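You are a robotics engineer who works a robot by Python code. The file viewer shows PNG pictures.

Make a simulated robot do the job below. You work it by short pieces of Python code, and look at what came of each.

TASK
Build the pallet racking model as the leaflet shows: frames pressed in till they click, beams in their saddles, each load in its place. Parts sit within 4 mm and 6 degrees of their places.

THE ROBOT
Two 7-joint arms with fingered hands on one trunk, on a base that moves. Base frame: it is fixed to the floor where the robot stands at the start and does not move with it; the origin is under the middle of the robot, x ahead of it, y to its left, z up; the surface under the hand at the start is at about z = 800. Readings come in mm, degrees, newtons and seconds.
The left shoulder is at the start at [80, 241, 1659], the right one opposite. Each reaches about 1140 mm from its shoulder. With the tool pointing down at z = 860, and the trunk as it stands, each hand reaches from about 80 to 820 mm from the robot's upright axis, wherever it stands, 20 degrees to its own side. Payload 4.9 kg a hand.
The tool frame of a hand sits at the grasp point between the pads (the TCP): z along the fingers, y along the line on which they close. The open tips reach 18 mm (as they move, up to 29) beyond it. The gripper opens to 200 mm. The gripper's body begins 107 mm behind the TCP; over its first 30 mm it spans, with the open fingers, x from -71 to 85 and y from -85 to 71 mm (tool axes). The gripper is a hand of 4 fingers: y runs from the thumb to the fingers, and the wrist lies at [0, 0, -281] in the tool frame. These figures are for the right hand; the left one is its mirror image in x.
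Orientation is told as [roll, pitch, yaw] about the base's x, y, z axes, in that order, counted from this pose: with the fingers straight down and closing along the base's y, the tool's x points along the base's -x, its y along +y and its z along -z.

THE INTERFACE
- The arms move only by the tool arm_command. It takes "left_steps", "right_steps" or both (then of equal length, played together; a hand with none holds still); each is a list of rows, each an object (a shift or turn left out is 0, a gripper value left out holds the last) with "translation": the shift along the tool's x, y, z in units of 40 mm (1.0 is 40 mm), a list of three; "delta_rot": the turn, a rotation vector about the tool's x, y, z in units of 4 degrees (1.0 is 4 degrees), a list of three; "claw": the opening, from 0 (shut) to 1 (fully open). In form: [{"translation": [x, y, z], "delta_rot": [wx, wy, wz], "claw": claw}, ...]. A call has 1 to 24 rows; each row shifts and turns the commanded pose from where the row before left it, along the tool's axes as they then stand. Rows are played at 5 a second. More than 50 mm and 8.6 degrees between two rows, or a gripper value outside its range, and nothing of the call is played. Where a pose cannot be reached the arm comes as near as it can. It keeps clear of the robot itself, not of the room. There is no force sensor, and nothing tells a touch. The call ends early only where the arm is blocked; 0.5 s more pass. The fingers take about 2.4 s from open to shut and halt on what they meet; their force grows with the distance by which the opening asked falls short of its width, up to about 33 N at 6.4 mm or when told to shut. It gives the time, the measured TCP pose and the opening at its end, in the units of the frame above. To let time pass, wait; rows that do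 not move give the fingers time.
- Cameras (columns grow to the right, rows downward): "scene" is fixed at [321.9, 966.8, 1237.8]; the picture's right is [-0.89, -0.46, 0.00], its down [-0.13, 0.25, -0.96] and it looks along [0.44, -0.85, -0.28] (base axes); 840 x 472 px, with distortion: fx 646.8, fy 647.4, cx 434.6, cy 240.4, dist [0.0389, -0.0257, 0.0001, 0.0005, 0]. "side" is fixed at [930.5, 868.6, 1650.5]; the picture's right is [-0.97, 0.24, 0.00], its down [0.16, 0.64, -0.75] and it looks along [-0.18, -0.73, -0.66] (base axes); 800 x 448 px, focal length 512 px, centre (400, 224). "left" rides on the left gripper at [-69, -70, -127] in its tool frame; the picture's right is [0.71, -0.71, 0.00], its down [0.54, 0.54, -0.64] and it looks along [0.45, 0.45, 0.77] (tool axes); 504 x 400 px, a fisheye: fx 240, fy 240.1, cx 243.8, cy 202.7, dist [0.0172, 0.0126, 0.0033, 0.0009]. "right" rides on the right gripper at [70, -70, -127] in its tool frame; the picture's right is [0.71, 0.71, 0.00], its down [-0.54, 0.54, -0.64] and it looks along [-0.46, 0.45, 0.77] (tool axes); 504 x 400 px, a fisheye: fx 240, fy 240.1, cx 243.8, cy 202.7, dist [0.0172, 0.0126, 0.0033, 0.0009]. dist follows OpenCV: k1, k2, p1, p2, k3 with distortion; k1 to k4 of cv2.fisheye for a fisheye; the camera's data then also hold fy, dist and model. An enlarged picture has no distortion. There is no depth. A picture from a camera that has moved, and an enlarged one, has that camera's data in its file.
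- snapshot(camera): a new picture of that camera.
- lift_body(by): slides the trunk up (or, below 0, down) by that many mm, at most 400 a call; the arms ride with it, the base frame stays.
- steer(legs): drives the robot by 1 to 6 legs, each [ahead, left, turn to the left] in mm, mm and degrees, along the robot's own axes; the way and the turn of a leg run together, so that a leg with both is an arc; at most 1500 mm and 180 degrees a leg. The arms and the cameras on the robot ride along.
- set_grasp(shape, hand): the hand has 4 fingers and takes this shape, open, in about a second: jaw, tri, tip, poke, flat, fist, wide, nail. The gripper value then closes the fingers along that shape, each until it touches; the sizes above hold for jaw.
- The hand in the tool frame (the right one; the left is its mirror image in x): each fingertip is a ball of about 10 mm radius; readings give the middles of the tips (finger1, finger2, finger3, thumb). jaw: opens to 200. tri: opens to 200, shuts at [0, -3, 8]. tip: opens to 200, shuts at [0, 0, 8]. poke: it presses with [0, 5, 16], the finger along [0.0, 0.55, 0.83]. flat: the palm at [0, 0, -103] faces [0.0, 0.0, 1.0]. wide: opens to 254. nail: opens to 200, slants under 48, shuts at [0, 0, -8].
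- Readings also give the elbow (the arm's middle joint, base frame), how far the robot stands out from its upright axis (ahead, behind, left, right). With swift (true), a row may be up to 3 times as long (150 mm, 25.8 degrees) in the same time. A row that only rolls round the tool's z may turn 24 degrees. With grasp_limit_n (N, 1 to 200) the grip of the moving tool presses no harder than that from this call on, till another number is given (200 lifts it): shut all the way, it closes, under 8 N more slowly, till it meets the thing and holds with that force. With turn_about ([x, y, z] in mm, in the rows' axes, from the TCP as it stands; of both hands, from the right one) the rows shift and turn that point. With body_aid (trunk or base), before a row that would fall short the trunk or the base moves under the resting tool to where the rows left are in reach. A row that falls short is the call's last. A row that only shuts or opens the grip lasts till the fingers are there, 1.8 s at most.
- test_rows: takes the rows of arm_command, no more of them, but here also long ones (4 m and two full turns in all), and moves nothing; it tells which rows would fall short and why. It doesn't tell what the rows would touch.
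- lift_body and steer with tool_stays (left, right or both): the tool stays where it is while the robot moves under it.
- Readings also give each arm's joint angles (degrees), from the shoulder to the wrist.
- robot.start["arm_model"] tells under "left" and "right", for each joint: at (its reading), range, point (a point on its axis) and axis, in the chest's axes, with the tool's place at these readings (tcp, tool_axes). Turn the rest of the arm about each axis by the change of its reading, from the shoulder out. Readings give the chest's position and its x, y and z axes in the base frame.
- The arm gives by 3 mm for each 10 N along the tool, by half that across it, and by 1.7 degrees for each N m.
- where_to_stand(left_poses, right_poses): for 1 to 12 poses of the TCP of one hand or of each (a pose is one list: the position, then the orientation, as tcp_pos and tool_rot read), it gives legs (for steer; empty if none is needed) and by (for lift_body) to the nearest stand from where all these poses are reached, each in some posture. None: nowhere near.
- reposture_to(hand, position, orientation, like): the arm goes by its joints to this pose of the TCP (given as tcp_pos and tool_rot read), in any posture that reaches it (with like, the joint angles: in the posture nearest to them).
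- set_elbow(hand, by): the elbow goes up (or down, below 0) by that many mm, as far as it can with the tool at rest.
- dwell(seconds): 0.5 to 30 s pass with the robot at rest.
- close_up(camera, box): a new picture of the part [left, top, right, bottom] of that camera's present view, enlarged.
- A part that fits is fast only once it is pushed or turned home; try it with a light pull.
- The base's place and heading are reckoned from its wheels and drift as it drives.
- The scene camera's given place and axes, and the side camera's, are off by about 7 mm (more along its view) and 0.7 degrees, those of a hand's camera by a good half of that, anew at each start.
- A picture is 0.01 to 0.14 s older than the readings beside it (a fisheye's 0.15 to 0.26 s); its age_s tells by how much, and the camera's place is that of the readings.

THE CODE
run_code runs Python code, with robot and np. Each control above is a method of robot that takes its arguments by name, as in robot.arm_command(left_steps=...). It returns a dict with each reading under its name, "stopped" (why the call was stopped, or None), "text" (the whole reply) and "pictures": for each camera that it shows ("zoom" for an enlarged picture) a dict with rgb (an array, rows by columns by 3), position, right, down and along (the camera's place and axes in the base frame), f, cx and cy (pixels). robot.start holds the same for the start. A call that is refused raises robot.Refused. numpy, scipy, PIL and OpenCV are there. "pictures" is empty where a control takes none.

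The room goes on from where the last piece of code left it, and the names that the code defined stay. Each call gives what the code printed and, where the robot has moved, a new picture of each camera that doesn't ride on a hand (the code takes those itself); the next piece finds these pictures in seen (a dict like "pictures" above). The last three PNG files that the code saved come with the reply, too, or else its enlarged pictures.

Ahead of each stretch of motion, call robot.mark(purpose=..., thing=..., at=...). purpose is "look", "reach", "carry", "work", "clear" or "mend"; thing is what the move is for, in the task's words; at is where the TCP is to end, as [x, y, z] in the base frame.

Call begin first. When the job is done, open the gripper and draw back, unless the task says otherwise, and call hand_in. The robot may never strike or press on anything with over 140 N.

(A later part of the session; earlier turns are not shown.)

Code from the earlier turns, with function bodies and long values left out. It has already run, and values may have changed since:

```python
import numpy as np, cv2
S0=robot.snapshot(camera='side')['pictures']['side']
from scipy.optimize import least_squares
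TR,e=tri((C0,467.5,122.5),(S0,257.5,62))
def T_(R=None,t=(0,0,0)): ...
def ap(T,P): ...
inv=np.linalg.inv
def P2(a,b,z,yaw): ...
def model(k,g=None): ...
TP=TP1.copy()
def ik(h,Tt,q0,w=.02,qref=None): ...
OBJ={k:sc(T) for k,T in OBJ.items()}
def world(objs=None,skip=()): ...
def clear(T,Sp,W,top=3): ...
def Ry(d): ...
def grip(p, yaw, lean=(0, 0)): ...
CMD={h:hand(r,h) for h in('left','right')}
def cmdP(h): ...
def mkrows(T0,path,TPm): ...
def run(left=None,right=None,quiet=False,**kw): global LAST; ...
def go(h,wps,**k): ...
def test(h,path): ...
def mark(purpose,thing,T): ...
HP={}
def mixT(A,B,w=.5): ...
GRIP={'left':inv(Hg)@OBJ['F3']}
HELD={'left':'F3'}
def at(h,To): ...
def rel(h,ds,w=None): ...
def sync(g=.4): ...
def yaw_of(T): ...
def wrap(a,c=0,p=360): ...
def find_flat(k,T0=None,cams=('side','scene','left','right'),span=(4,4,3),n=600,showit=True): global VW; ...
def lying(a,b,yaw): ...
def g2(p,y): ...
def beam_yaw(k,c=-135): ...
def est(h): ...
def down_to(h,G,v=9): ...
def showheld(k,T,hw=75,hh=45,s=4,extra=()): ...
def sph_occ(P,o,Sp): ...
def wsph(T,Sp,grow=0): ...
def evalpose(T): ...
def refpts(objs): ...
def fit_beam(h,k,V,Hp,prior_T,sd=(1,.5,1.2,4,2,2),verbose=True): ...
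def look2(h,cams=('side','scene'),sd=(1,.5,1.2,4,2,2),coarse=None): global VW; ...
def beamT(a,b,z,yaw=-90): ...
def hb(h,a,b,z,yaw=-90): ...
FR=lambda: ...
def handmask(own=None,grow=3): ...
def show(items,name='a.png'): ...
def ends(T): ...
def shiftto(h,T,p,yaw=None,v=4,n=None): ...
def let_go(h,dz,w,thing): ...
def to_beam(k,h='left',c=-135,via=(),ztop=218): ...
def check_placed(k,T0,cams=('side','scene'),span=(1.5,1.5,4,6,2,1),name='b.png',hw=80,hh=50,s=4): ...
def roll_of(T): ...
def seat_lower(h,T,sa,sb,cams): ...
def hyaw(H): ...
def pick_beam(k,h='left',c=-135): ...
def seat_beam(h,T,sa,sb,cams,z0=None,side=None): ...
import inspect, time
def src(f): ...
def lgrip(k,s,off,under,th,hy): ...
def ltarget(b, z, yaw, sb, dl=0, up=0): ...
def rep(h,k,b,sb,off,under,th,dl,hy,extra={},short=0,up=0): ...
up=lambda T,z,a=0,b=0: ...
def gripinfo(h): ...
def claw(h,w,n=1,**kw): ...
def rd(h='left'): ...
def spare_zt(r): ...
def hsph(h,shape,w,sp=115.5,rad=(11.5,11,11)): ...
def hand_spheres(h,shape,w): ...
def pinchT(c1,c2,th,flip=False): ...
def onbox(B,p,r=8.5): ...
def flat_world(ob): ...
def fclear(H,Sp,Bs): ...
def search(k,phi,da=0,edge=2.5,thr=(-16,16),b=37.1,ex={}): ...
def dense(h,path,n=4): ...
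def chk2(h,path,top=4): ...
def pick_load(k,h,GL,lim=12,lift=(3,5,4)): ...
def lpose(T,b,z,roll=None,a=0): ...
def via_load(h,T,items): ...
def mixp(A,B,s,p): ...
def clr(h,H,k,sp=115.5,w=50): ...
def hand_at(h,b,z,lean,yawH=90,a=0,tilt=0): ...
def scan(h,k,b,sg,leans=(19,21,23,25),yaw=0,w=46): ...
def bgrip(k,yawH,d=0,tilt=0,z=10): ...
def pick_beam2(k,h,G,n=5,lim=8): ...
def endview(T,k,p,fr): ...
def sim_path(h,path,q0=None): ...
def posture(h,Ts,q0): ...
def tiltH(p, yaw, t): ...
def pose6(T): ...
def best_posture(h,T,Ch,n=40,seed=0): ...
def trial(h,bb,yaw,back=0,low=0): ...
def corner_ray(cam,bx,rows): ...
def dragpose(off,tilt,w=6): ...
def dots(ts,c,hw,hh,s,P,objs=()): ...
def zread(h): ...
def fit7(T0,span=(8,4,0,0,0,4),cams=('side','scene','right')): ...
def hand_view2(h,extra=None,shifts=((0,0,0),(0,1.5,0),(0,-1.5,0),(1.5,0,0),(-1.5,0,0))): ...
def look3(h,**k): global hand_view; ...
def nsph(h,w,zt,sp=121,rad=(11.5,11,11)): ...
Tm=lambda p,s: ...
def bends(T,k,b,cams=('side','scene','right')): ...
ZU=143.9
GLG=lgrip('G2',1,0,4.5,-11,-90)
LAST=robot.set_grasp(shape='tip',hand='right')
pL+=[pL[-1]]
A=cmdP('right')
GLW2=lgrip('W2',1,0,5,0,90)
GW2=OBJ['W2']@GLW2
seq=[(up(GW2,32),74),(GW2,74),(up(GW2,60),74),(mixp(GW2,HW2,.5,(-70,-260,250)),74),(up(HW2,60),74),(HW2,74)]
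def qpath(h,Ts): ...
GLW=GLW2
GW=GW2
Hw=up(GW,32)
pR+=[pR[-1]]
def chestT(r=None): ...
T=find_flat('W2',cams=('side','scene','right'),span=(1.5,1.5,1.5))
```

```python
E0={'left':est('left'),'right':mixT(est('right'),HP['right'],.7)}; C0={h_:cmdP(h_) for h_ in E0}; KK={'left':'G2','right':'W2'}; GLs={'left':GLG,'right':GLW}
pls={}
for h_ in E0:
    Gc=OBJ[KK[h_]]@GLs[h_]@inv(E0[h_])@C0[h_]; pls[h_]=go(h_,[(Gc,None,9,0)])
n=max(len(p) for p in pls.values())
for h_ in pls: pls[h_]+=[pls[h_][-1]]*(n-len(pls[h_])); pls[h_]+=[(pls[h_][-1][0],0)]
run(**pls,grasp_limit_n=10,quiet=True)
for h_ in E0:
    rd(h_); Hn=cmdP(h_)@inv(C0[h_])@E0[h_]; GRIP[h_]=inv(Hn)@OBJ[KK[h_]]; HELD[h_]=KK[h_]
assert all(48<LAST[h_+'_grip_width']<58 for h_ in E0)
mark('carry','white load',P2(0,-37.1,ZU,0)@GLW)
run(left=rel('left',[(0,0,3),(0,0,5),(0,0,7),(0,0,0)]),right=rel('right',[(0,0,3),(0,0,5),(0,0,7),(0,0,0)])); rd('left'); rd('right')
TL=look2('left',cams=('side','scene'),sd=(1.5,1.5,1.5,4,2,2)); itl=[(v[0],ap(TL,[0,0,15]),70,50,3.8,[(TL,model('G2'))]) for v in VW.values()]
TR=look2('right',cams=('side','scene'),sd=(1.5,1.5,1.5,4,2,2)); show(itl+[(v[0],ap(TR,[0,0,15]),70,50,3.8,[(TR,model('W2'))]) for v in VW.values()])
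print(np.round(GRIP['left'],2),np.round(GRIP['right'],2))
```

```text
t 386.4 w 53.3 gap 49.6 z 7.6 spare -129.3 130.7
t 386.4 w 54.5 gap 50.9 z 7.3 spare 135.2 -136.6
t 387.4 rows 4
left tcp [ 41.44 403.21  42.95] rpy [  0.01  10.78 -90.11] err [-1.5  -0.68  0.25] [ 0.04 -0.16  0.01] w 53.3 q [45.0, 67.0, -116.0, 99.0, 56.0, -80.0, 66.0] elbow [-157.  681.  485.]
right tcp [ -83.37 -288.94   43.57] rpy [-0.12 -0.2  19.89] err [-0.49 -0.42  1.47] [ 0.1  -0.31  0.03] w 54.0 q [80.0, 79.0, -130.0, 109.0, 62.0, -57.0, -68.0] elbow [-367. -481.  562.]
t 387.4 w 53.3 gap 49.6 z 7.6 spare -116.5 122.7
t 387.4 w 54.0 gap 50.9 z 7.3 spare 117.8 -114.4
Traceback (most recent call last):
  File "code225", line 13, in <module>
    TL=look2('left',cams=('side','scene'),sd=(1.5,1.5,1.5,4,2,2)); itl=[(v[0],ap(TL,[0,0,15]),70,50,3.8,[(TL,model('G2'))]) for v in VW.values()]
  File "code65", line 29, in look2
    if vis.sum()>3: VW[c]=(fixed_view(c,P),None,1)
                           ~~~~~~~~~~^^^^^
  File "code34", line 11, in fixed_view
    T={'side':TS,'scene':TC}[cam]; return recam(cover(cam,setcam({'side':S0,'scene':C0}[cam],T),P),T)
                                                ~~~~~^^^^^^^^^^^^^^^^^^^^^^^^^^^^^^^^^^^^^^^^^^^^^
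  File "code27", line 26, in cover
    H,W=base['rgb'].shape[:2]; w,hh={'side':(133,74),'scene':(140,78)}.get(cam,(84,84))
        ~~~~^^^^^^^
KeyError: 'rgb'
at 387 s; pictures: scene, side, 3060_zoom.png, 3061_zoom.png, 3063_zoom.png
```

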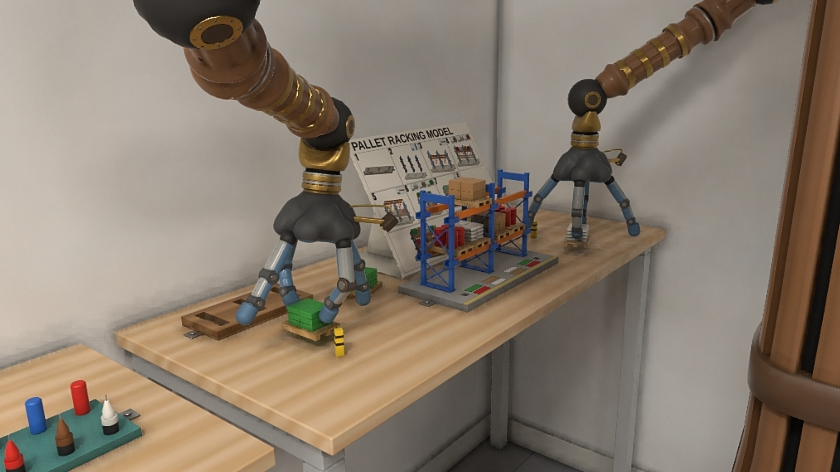

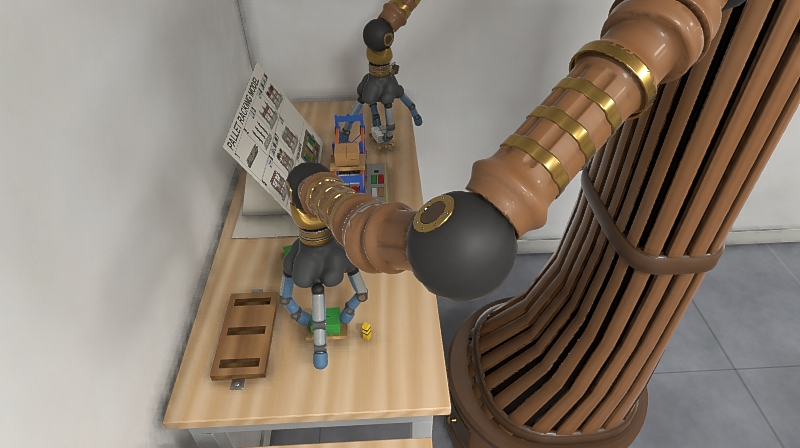

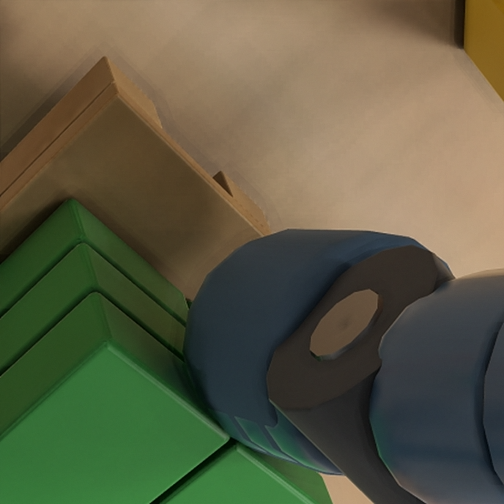

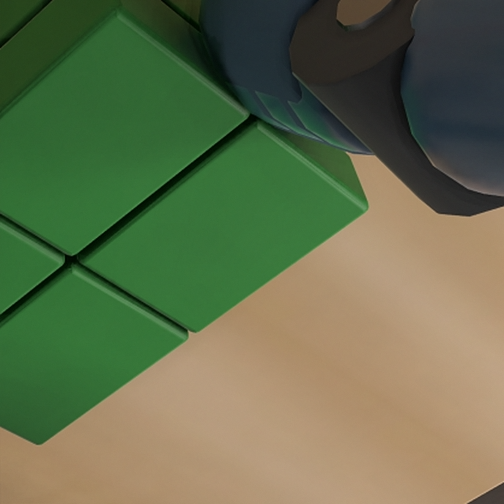

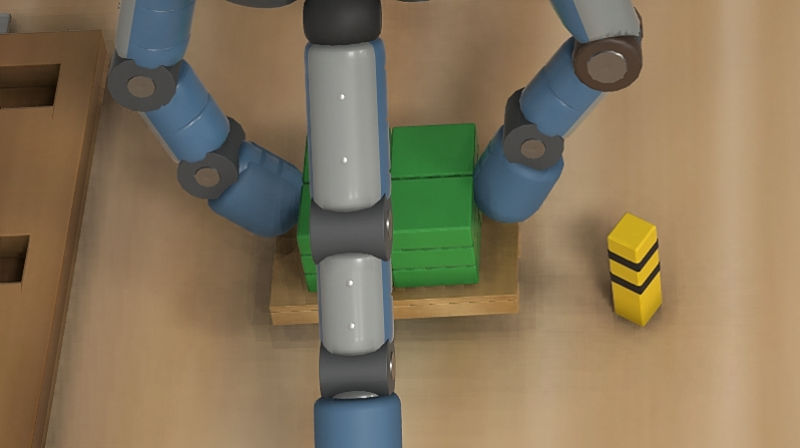

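```python
s_new=robot.snapshot(camera='side')['pictures']['side']
print({k_:(np.allclose(S0[k_],s_new[k_]) if k_ not in('rgb','model','age_s') and k_ in s_new and not isinstance(S0[k_],str) else '-') for k_ in S0})
C0=robot.snapshot(camera='scene')['pictures']['scene']
T=check_placed('N1',P2(0,37.1,ZU,0),cams=('side','scene'),span=(1.5,1.5,1,1,1,1))
TL=look2('left',cams=('side','scene'),sd=(1.5,1.5,1.5,4,2,2)); itl=[(v[0],ap(TL,[0,0,15]),70,50,3.8,[(TL,model('G2'))]) for v in VW.values()]
TR=look2('right',cams=('side','scene'),sd=(1.5,1.5,1.5,4,2,2)); show(itl+[(v[0],ap(TR,[0,0,15]),70,50,3.8,[(TR,model('W2'))]) for v in VW.values()])
print(np.round(GRIP['left'],2),np.round(GRIP['right'],2))
```

```text
{'position': True, 'right': True, 'down': True, 'along': True, 'f': True, 'cx': True, 'cy': True, 'age_s': '-', 'rgb': '-'}
N1 at [  0.35  36.63 144.2 ] rpy [-0.28 -0.1   0.6 ] moved [ 0.07 -0.49 -0.04 -0.59 -0.18 -0.04] [(293, 0.22), (400, 0.11)]
G2 at [ 42.77 404.81   2.64] rpy [-0.71  0.14  0.02] vs prior [ 0.67 -0.01  1.87 -0.58  0.18  0.16] [('left', 503, 0.07), (None, 336, 0.12), (None, 531, 0.1)]
right view 289 / 297 med 0.076 tcp [ -82.77 -284.74   39.56] - reading [ 0.62  3.52 -3.42] BAD
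W2 at [ -81.29 -288.08    0.85] rpy [  0.49   0.43 -69.72] vs prior [ 0.62  1.62 -1.62  0.36  0.47  0.35] [('right', 414, 0.21), (None, 407, 0.25), (None, 501, 0.3)]
[[ 0.    0.98  0.2  -6.51]
 [ 1.   -0.    0.    0.58]
 [ 0.    0.2  -0.98 39.87]
 [ 0.    0.    0.    1.  ]] [[-0.01 -1.    0.01 -1.81]
 [-1.    0.01 -0.01 -0.37]
 [ 0.01 -0.01 -1.   41.82]
 [ 0.    0.    0.    1.  ]]
at 387 s; pictures: b.png, a.png
```

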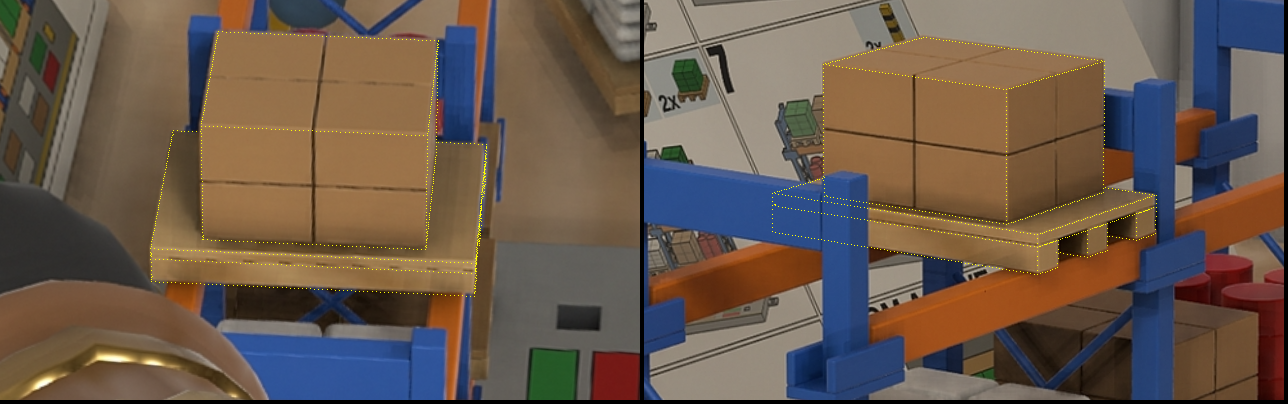

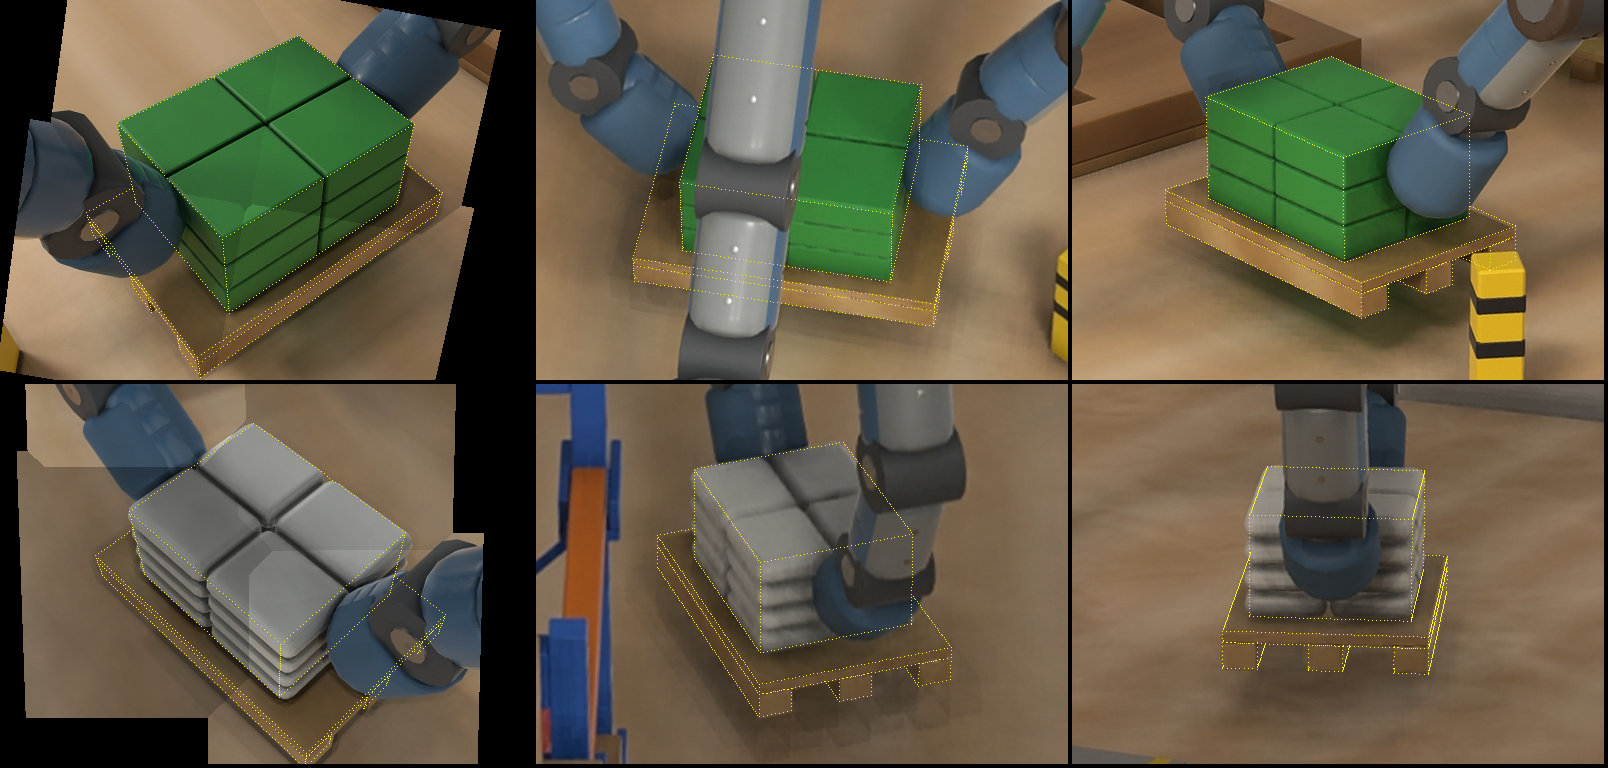

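```python
h='right'; k='W2'; T=TR
Th=P2(0,-37.1,184,0); print(yaw_of(T))
pl=via_load(h,T,[(mixp(T,Th,.1,(-86,-292,80)),36,40),(mixp(T,Th,.45,(-75,-262,212)),44,60),(mixp(T,Th,1,(0,-45,208)),40,16),(Th,16,0)]); pl+=[pl[-1]]
chk2(h,pl,5); test(h,pl)
```

```text
-69.71629844214644
right 16 rows [(7.1, 'held-F2', 14.75), (16.5, 'held-table', 0.0), (25.5, 'held-N1', 14.75), (26.4, 'N1', 2.5, 14.75), (28.7, 'held-F3', 10.5)] other hand 209.5
every row is in reach
right fingertips at the last pose, as now bent (base frame): [[789.0, -321.0, 1034.0], [776.0, -200.0, 1032.0], [832.0, -93.0, 1032.0], [846.0, -213.0, 1033.0]]
at 387 s; pictures: scene, side
```

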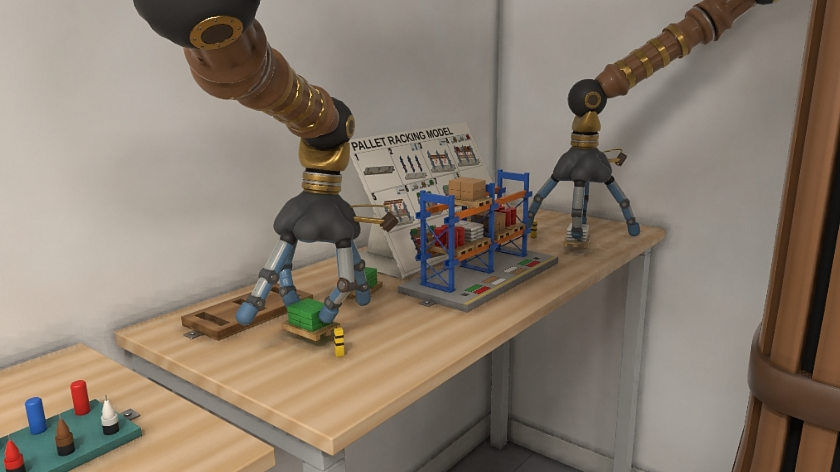

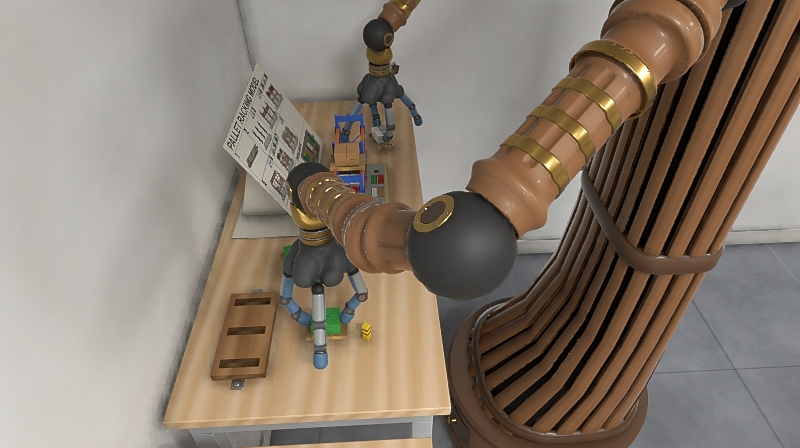

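```python
Th=P2(0,-37.1,187,0)
pl=via_load(h,T,[(mixp(T,Th,.1,(-86,-292,80)),36,40),(mixp(T,Th,.45,(-75,-262,214)),44,60),(mixp(T,Th,1,(0,-45,210)),40,16),(Th,16,0)]); pl+=[pl[-1]]
run(right=pl); rd(h)
T=look2(h,cams=('side','scene'),sd=(1,1,1.5,3,1,1),coarse=(2,2,2,2,1,1)); showheld(k,T,hw=70,hh=50,s=4.4); print(np.round(GRIP[h],2))
```

```text
t 391.4 rows 16
right tcp [ -2.43 -36.89 228.69] rpy [-0.61  0.42 89.69] err [-1.98  1.5   0.44] [ 0.16 -0.17 -0.05] w 53.2 q [50.0, 94.0, -116.0, 122.0, 78.0, -67.0, -106.0] elbow [-158. -382.  687.]
t 391.4 w 53.2 gap 49.3 z 7.5 spare 115.6 -114.4
right view 727 / 804 med 0.131 tcp [ -4.   -35.93 228.3 ] - reading [-1.84  0.94 -0.38] 
W2 at [ -1.38 -35.24 188.07] rpy [-0.77 -0.64 -0.04] vs prior [ 0.12  0.09  0.06 -1.05 -0.26  0.01] [('right', 438, 0.1), (None, 317, 0.19), (None, 515, 0.12)]
[[-0.01 -1.   -0.01 -0.96]
 [-1.    0.01  0.   -2.2 ]
 [-0.    0.01 -1.   40.25]
 [ 0.    0.    0.    1.  ]]
at 391 s; pictures: scene, side, a.png
```

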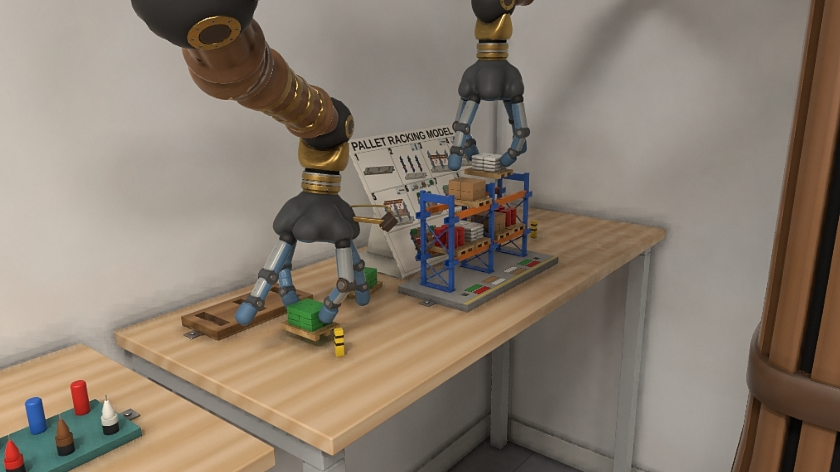

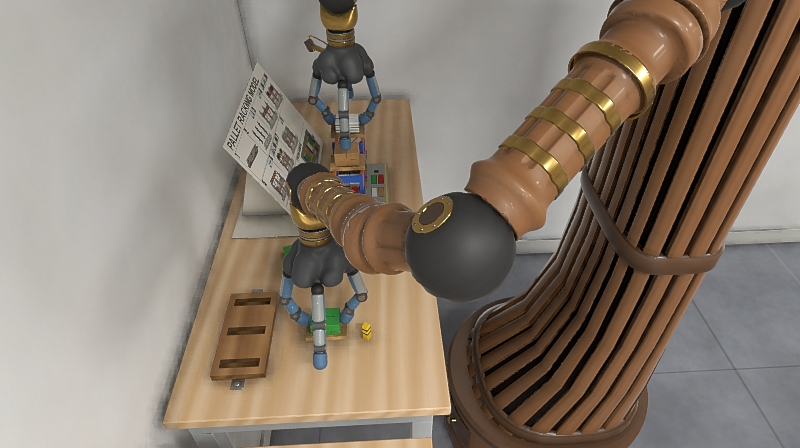

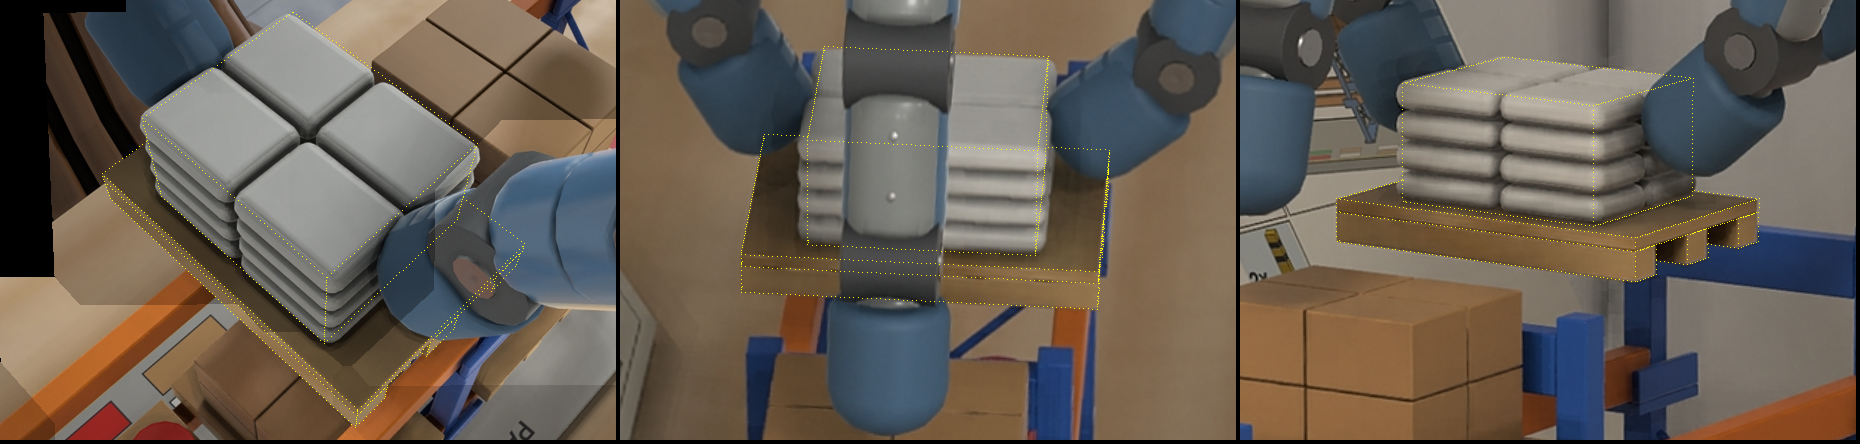

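```python
Tf=P2(0,-36.9,ZU+.6,0); print(clr(h,Tf@inv(GRIP[h]),k,115,54))
pl=via_load(h,T,[(P2(0,-36.9,172,0),12,8),(Tf,8,0)]); run(right=pl); time.sleep(1)
T=check_placed(k,P2(0,-37.1,ZU,0),cams=('side','scene'),span=(2,2,2,2,1,1),hw=90,hh=60,s=5)
```

```text
[(4.9, 'N1', 2.5), (7.4, 'F3', 0.5), (23.8, 'F2', 3.5)]
t 393.0 rows 6
right tcp [  1.67 -39.18 186.1 ] rpy [-0.21  0.02 89.69] err [0.29 1.4  1.47] [ 0.4   0.2  -0.01] w 53.2 q [50.0, 90.0, -120.0, 119.0, 74.0, -64.0, -107.0] elbow [-155. -377.  658.]
W2 at [  0.79 -36.22 144.85] rpy [-0.19 -0.73  0.66] moved [-0.04  0.19  0.23  0.48 -0.31  0.41] [(155, 0.17), (202, 0.1)]
at 393 s; pictures: scene, side, b.png
```

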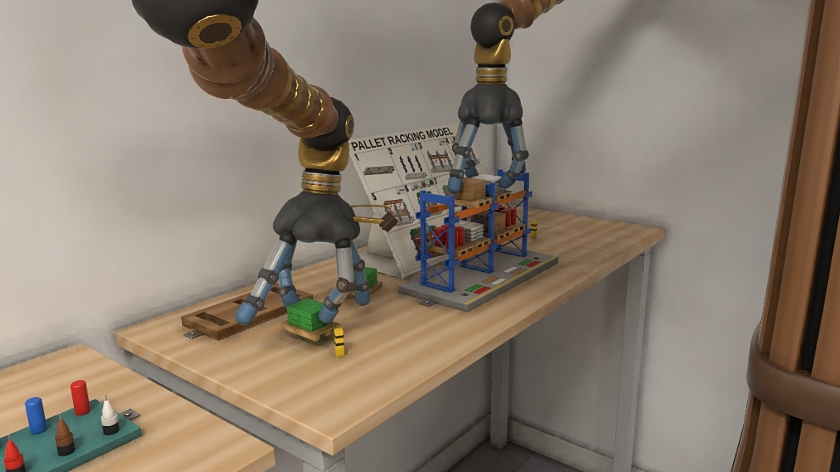

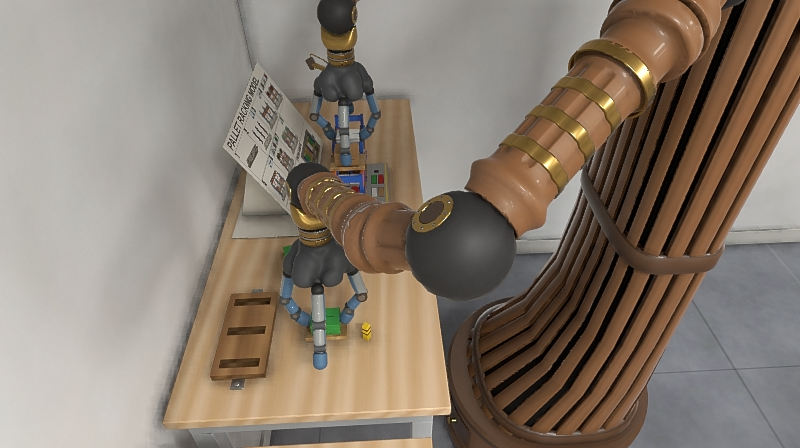

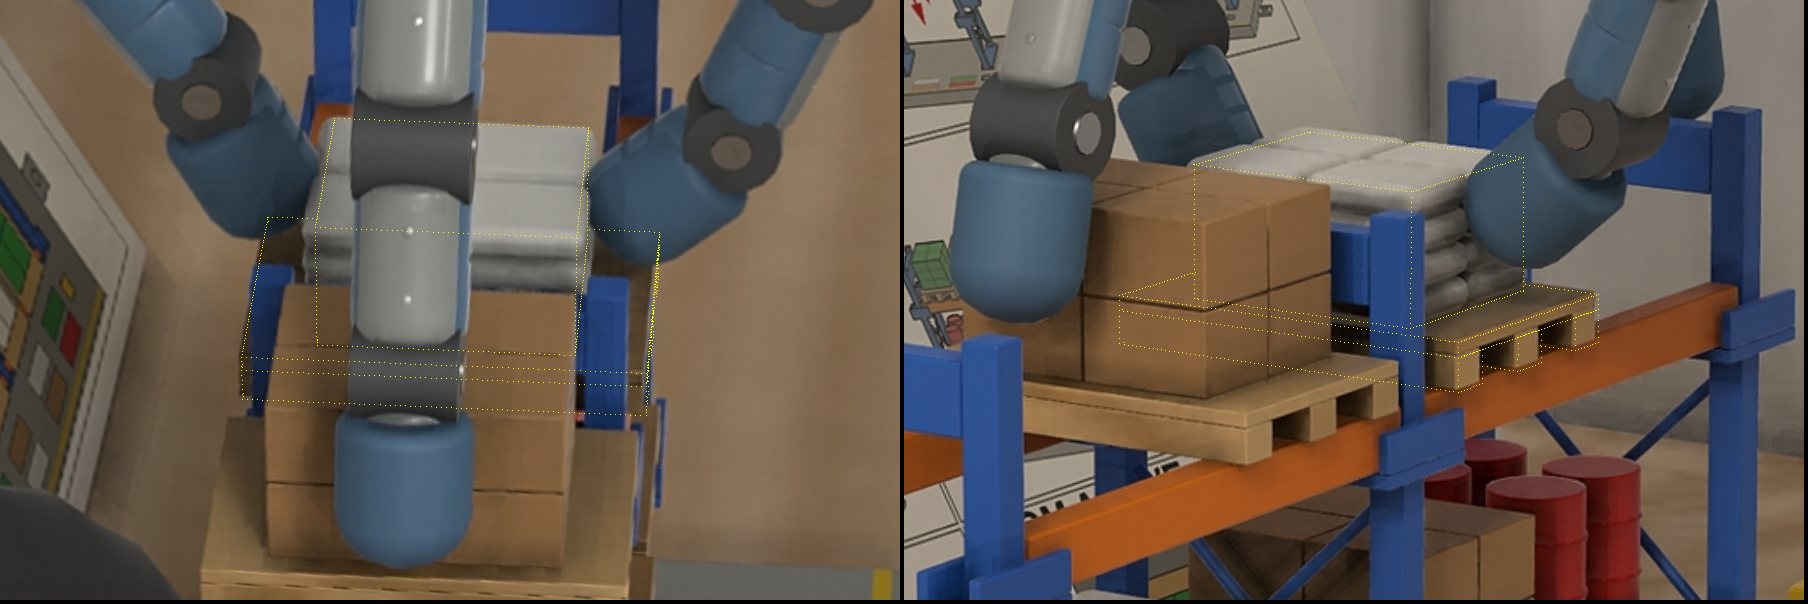

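```python
def pgrip(psi,th,zt,dx=0):
    """hand pose in the post's frame: body tilted toward the post's -x by th, tips' middle at height zt"""
    c=np.array([dx,0,zt]); return T_(t=c)@T_(Ry(-th))@T_(t=-c)@grip(c,psi)
print(np.round(pgrip(-135,45,30),2))
keepO={k_:OBJ[k_].copy() for k_ in ('W2','G1','G2','P1','P2')}
OBJ['W2']=P2(0,-37.1,ZU,0); OBJ['G1']=P2(0,95,ZU,0); OBJ['G2']=P2(0,-95,ZU,0)
HOLE={'left':(-62.97,132),'right':(-62.97,-132)}
for th in (35,40,45,50):
    s_=least_squares(lambda s:np.hypot(max(s[0]*np.cos(np.radians(th))-5.75,0),s[0]-5.75)-8,[13]).x[0]; zt=39-s_*np.sin(np.radians(th)); w_=2*(s_*1.414-10)
    print('th',th,'s',round(s_,1),'zt',round(zt,1),'w',round(w_,1))
    for h_,k_,psi in (('left','P1',-135),('right','P2',-45)):
        g=pgrip(psi,th,zt); Gp=OBJ[k_]@g; Hi=P2(*HOLE[h_],-8,0)@g
        print('  ',h_,'pick',clear(Gp,hsph(h_,'jaw',34),world(skip=(k_,)),2),'in',clear(Hi,hsph(h_,'jaw',w_),world(skip=(k_,)),3),'open',clear(Hi,hsph(h_,'jaw',32),world(skip=(k_,)),2))
        if th in(40,45): print('     ',[r_ for r_ in qpath(h_,[mixT(cmdP(h_),up(Gp,150),s) for s in (.25,.5,.75,1)]+[Gp,up(Gp,60),up(Hi,60),Hi])[4::3]])
OBJ.update(keepO)
```

```text
[[ 0.5   0.5   0.71 -5.66]
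 [ 0.71 -0.71  0.    0.  ]
 [ 0.5   0.5  -0.71 35.66]
 [ 0.    0.    0.    1.  ]]
th 35 s 12.4 zt 31.9 w 15.1
   left pick [(11.8, 'table', 3.5), (153.2, 'holder', 1.0)] in [(4.0, 'B1', 1.0), (4.1, 'F1', 1.5), (4.1, 'R2', 1.0)] open [(-2.1, 'R2', 1.0), (-1.2, 'B1', 1.0)]
   right pick [(11.8, 'table', 0.5), (42.4, 'leaflet', 2.5)] in [(3.9, 'R1', 1.0), (4.0, 'B5', 1.0), (4.0, 'F3', 2.5)] open [(-1.8, 'R1', 1.0), (-1.2, 'B5', 1.0)]
th 40 s 12.7 zt 30.8 w 15.9
   left pick [(9.0, 'table', 3.5), (155.5, 'holder', 1.0)] in [(5.2, 'plate', 2.5), (5.6, 'F1', 1.5), (6.2, 'B1', 1.0)] open [(1.1, 'R2', 1.0), (1.5, 'plate', 3.5)]
      [(array([  42.,   64., -141.,  115.,   12.,  -93.,   95.]), np.float64(0.0)), (array([  12.,   61., -132.,  109.,   10.,  -89.,   81.]), np.float64(0.0))]
   right pick [(9.0, 'table', 0.5), (43.5, 'leaflet', 2.5)] in [(5.2, 'plate', 0.5), (5.5, 'F3', 2.5), (6.2, 'B5', 1.0)] open [(1.4, 'R1', 1.0), (1.5, 'plate', 3.5)]
      [(array([ 104.,   53., -122.,  100.,   38.,  -33.,  -33.]), np.float64(0.0)), (array([ 105.,   54., -145.,  122.,   -6.,  -51.,   16.]), np.float64(2.62))]
th 45 s 13.0 zt 29.8 w 16.7
   left pick [(6.2, 'table', 3.5), (154.7, 'plate', 4.0)] in [(2.5, 'plate', 3.5), (7.2, 'F1', 1.5), (8.5, 'B1', 1.0)] open [(-1.3, 'plate', 2.5), (4.1, 'R2', 1.0)]
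      [(array([  40.,   63., -142.,  113.,    9.,  -97.,   98.]), np.float64(0.0)), (array([  10.,   60., -134.,  108.,    6.,  -93.,   85.]), np.float64(0.0))]
   right pick [(6.2, 'table', 3.5), (44.6, 'leaflet', 2.5)] in [(2.5, 'plate', 3.5), (7.1, 'F3', 2.5), (8.5, 'B5', 1.0)] open [(-1.3, 'plate', 0.5), (4.3, 'B5', 1.5)]
      [(array([ 104.,   56., -126.,  100.,   31.,  -23.,  -24.]), np.float64(0.0)), (array([ 105.,   54., -145.,  121.,   -8.,  -48.,   17.]), np.float64(15.19))]
th 50 s 13.3 zt 28.8 w 17.5
   left pick [(3.2, 'table', 3.0), (146.6, 'plate', 4.0)] in [(0.0, 'plate', 3.0), (8.9, 'F1', 1.5), (11.0, 'B1', 1.5)] open [(-4.2, 'plate', 3.0), (6.5, 'F1', 1.5)]
   right pick [(3.2, 'table', 0.0), (45.7, 'leaflet', 2.5)] in [(0.0, 'plate', 0.0), (8.9, 'F3', 2.5), (11.0, 'B5', 1.5)] open [(-4.2, 'plate', 0.0), (6.4, 'F3', 2.5)]
at 393 s; pictures: none, as the robot has not moved
```

```python
mark('clear','white load',up(cmdP('right'),40))
C=cmdP('right'); run(right=[(up(C,-.8),53.2*0),(up(C,-.8),66),(up(C,-.8),70)][0:1]+[(up(C,-.8),66),(up(C,-.8),70)],quiet=True); HELD['right']=None; rd('right')
T=check_placed('W2',P2(0,-37.1,ZU,0),cams=('side','scene'),span=(2,2,1,1,1,1),hw=90,hh=60,s=4); OBJ['W2']=T
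TH=40; gR=pgrip(-45,TH,30.8); gL=pgrip(-135,TH,30.8)
GP2=OBJ['P2']@gR; St=T_(GP2[:3,:3],(5,-385,125)); C=cmdP('right')
pR=go('right',[(up(C,48),None,24,22),(mixp(C,St,.22,(-25,-200,262)),None,46,50),(mixp(C,St,.6,(-25,-350,235)),None,46,50),(St,None,46,0)]); pR+=[pR[-1]]
chk2('right',pR); test('right',pR)
T=TL; Th=P2(0,-95.05,190,0)
pL=via_load('left',T,[(mixp(T,Th,.1,(42,400,75)),30,40),(mixp(T,Th,.6,(15,290,222)),36,70),(mixp(T,Th,1,(0,-88,218)),40,16),(Th,16,0)]); pL+=[pL[-1]]
chk2('left',pL,6)
def pairclear(pL,pR,wl,wr):
    N=max(len(pL),len(pR)); out=[]
    for i in range(N):
        a=pL[min(i,len(pL)-1)][0]; b_=pR[min(i,len(pR)-1)][0]; sa=hsph('left',*wl); sb=hsph('right',*wr)
        D=np.linalg.norm(ap(a,sa[:,:3])[:,None]-ap(b_,sb[:,:3])[None],axis=2)-sa[:,3][:,None]-sb[:,3][None]; out.append(round(D.min()))
    return out
print(pairclear(pL,pR,('tip',54,115.5),('tip',70,146)))
```

```text
t 395.0 w 69.8 gap 68.7 z 8.0 spare 146.0 -145.4
W2 at [  0.48 -36.47 144.39] rpy [ 0.39 -0.42  0.4 ] moved [-0.02 -0.61  0.19  1.21 -0.29 -0.08] [(175, 0.19), (226, 0.11)]
right 22 rows [(6.9, 'W2', 1.5, 0.0), (23.7, 'F1', 2.5, 0.0), (27.2, 'B7', 1.5, 0.0), (27.2, 'B8', 3.5, 0.0)] other hand 181.4
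every row is in reach
right fingertips at the last pose, as now bent (base frame): [[671.0, -441.0, 882.0], [784.0, -518.0, 954.0], [818.0, -654.0, 1015.0], [733.0, -578.0, 913.0]]
left 22 rows [(12.0, 'held-F3', 20.75), (12.8, 'held-W2', 20.75), (18.5, 'held-table', 0.0), (22.1, 'table', 2.5, 0.0), (30.6, 'held-P1', 1.25), (30.8, 'held-N1', 16.0)] other hand -33.0
[178, 176, 181, 201, 231, 262, 285, 293, 299, 302, 307, 291, 265, 235, 201, 166, 132, 110, 103, 100, 99, 99]
at 395 s; pictures: scene, side, b.png
```

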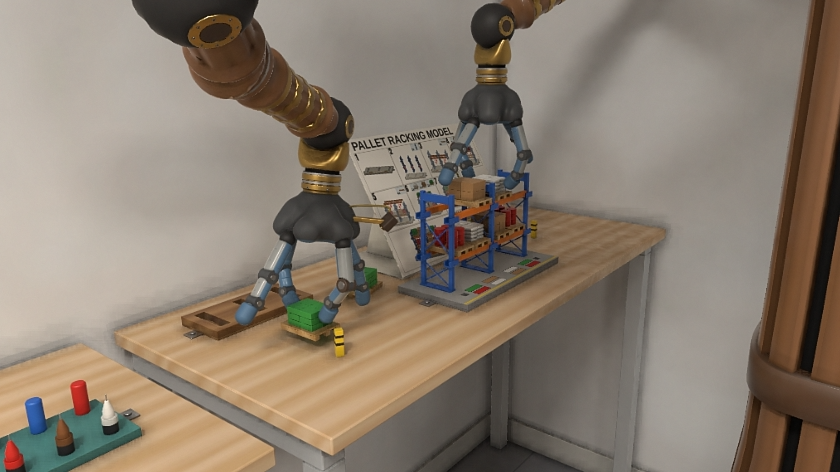

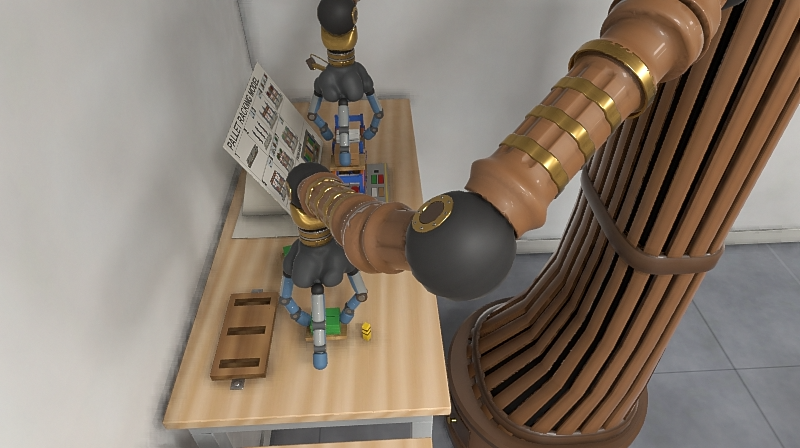

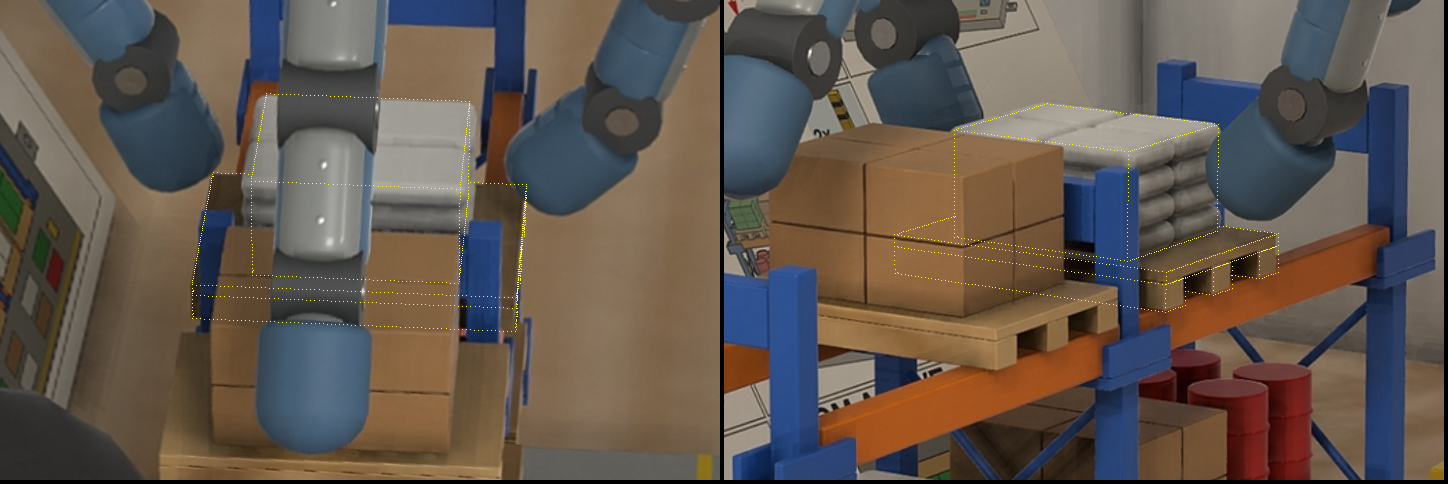

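```python
r_=robot.test_rows(left_steps=mkrows(CMD['left'],pL,TP),right_steps=mkrows(CMD['right'],pR,TP))['text']; print(r_)
assert 'short' not in r_
mark('carry','green load',P2(0,-95.05,ZU,0)@inv(GRIP['left']))
run(left=pL,right=pR); h='left'; k='G2'; rd(h)
T=look2(h,cams=('side','scene'),sd=(.7,.7,.7,3,1,1)); showheld(k,T,hw=70,hh=50,s=4.4); print(np.round(GRIP[h],2))
```

```text
every row is in reach
left fingertips at the last pose, as now bent (base frame): [[781.0, -375.0, 1014.0], [838.0, -270.0, 1037.0], [824.0, -145.0, 1065.0], [769.0, -257.0, 1035.0]]
right fingertips at the last pose, as now bent (base frame): [[671.0, -441.0, 882.0], [784.0, -518.0, 954.0], [818.0, -654.0, 1015.0], [733.0, -578.0, 913.0]]
t 399.9 rows 22
left tcp [  0.1  -97.77 231.02] rpy [  0.21  11.68 -90.11] err [ 0.03 -1.31  0.97] [-0.01  0.03  0.01] w 53.2 q [-17.0, 75.0, -91.0, 69.0, 75.0, -96.0, 86.0] elbow [-69. 256. 560.]
right tcp [   4.98 -383.97  126.02] rpy [ 30.69 -27.32 -44.61] err [-0.02  1.03  1.02] [-0.08 -0.18 -0.26] w 69.9 q [106.0, 72.0, -122.0, 110.0, 49.0, -29.0, -30.0] elbow [-549. -469.  514.]
t 399.9 w 53.2 gap 49.6 z 7.6 spare -116.5 122.7
left view 946 / 992 med 0.091 tcp [  0.79 -96.26 228.15] - reading [ 0.4   1.26 -2.51] 
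G2 at [  1.38 -94.75 188.44] rpy [0.65 0.09 0.17] vs prior [-0.05 -0.47  0.64  0.56 -0.08  0.09] [('left', 498, 0.09), (None, 405, 0.16), (None, 517, 0.11)]
[[ 0.    0.98  0.19 -6.56]
 [ 1.   -0.    0.    0.57]
 [ 0.    0.19 -0.98 39.2 ]
 [ 0.    0.    0.    1.  ]]
at 400 s; pictures: scene, side, a.png
```

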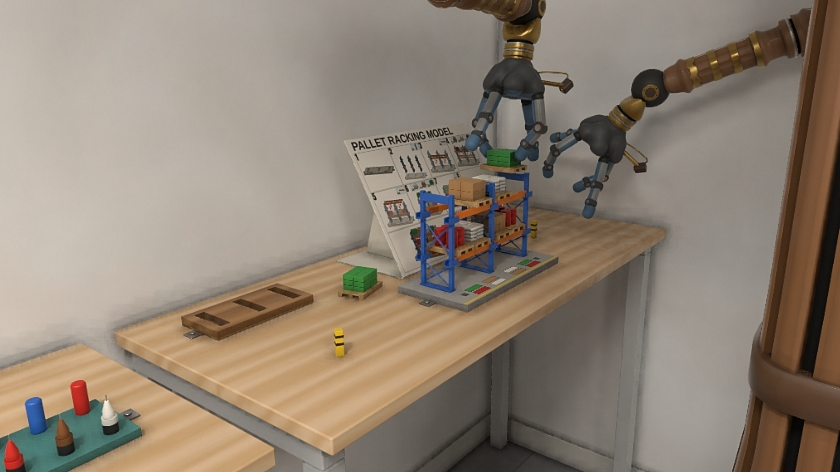

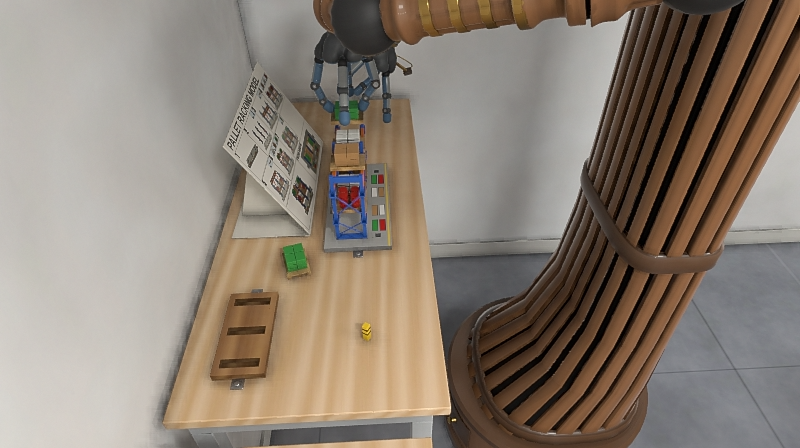

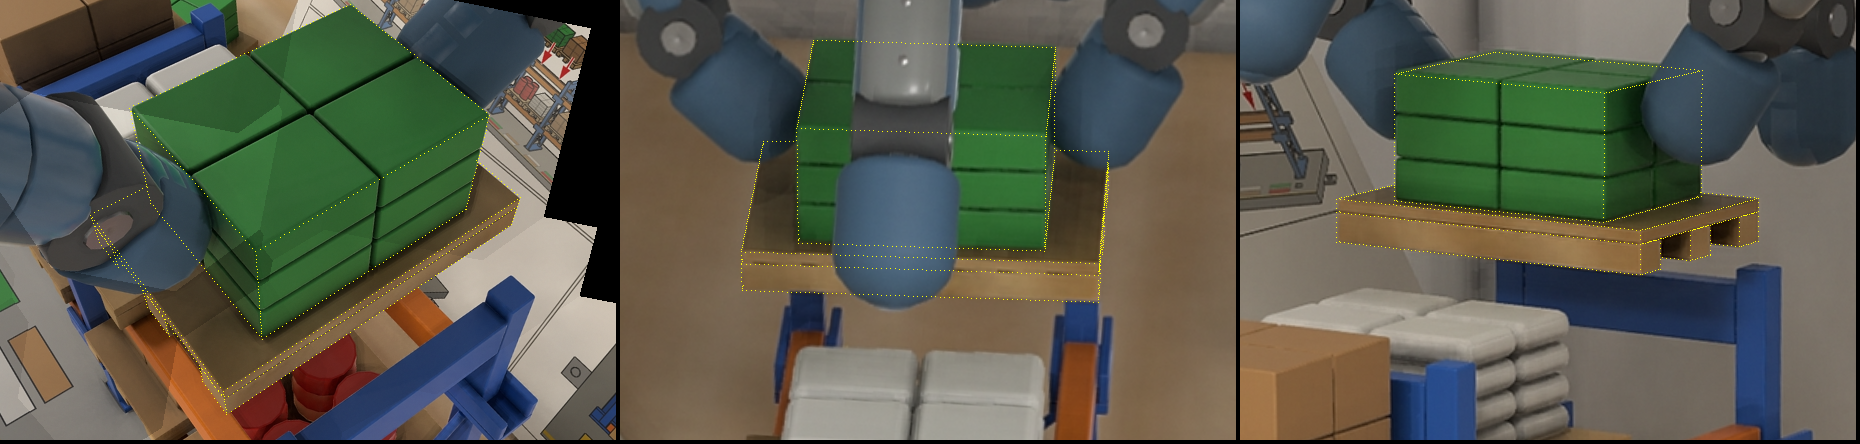

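```python
Tf=P2(0,-95.1,ZU+.6,0); print(clr(h,Tf@inv(GRIP[h]),k,119,54))
pl=via_load(h,T,[(P2(0,-95.1,172,0),12,8),(Tf,8,0)]); run(left=pl); time.sleep(1)
T=check_placed(k,P2(0,-95.05,ZU,0),cams=('side','scene'),span=(2,2,2,2,1,1),hw=90,hh=60,s=5)
```

```text
[(5.1, 'N1', 0.5), (21.9, 'F3', 1.5), (22.5, 'F2', 0.5)]
t 401.5 rows 6
left tcp [ -0.45 -97.49 186.32] rpy [  0.41  11.38 -90.01] err [ 0.91 -1.16  0.19] [-0.08  0.38 -0.24] w 52.3 q [-17.0, 72.0, -92.0, 67.0, 72.0, -93.0, 86.0] elbow [-78. 256. 535.]
G2 at [  0.79 -94.79 144.94] rpy [-0.06 -1.59  0.12] moved [ 0.09 -0.3   0.04 -0.22 -0.25  0.03] [(220, 0.21), (231, 0.14)]
at 401 s; pictures: scene, side, b.png
```

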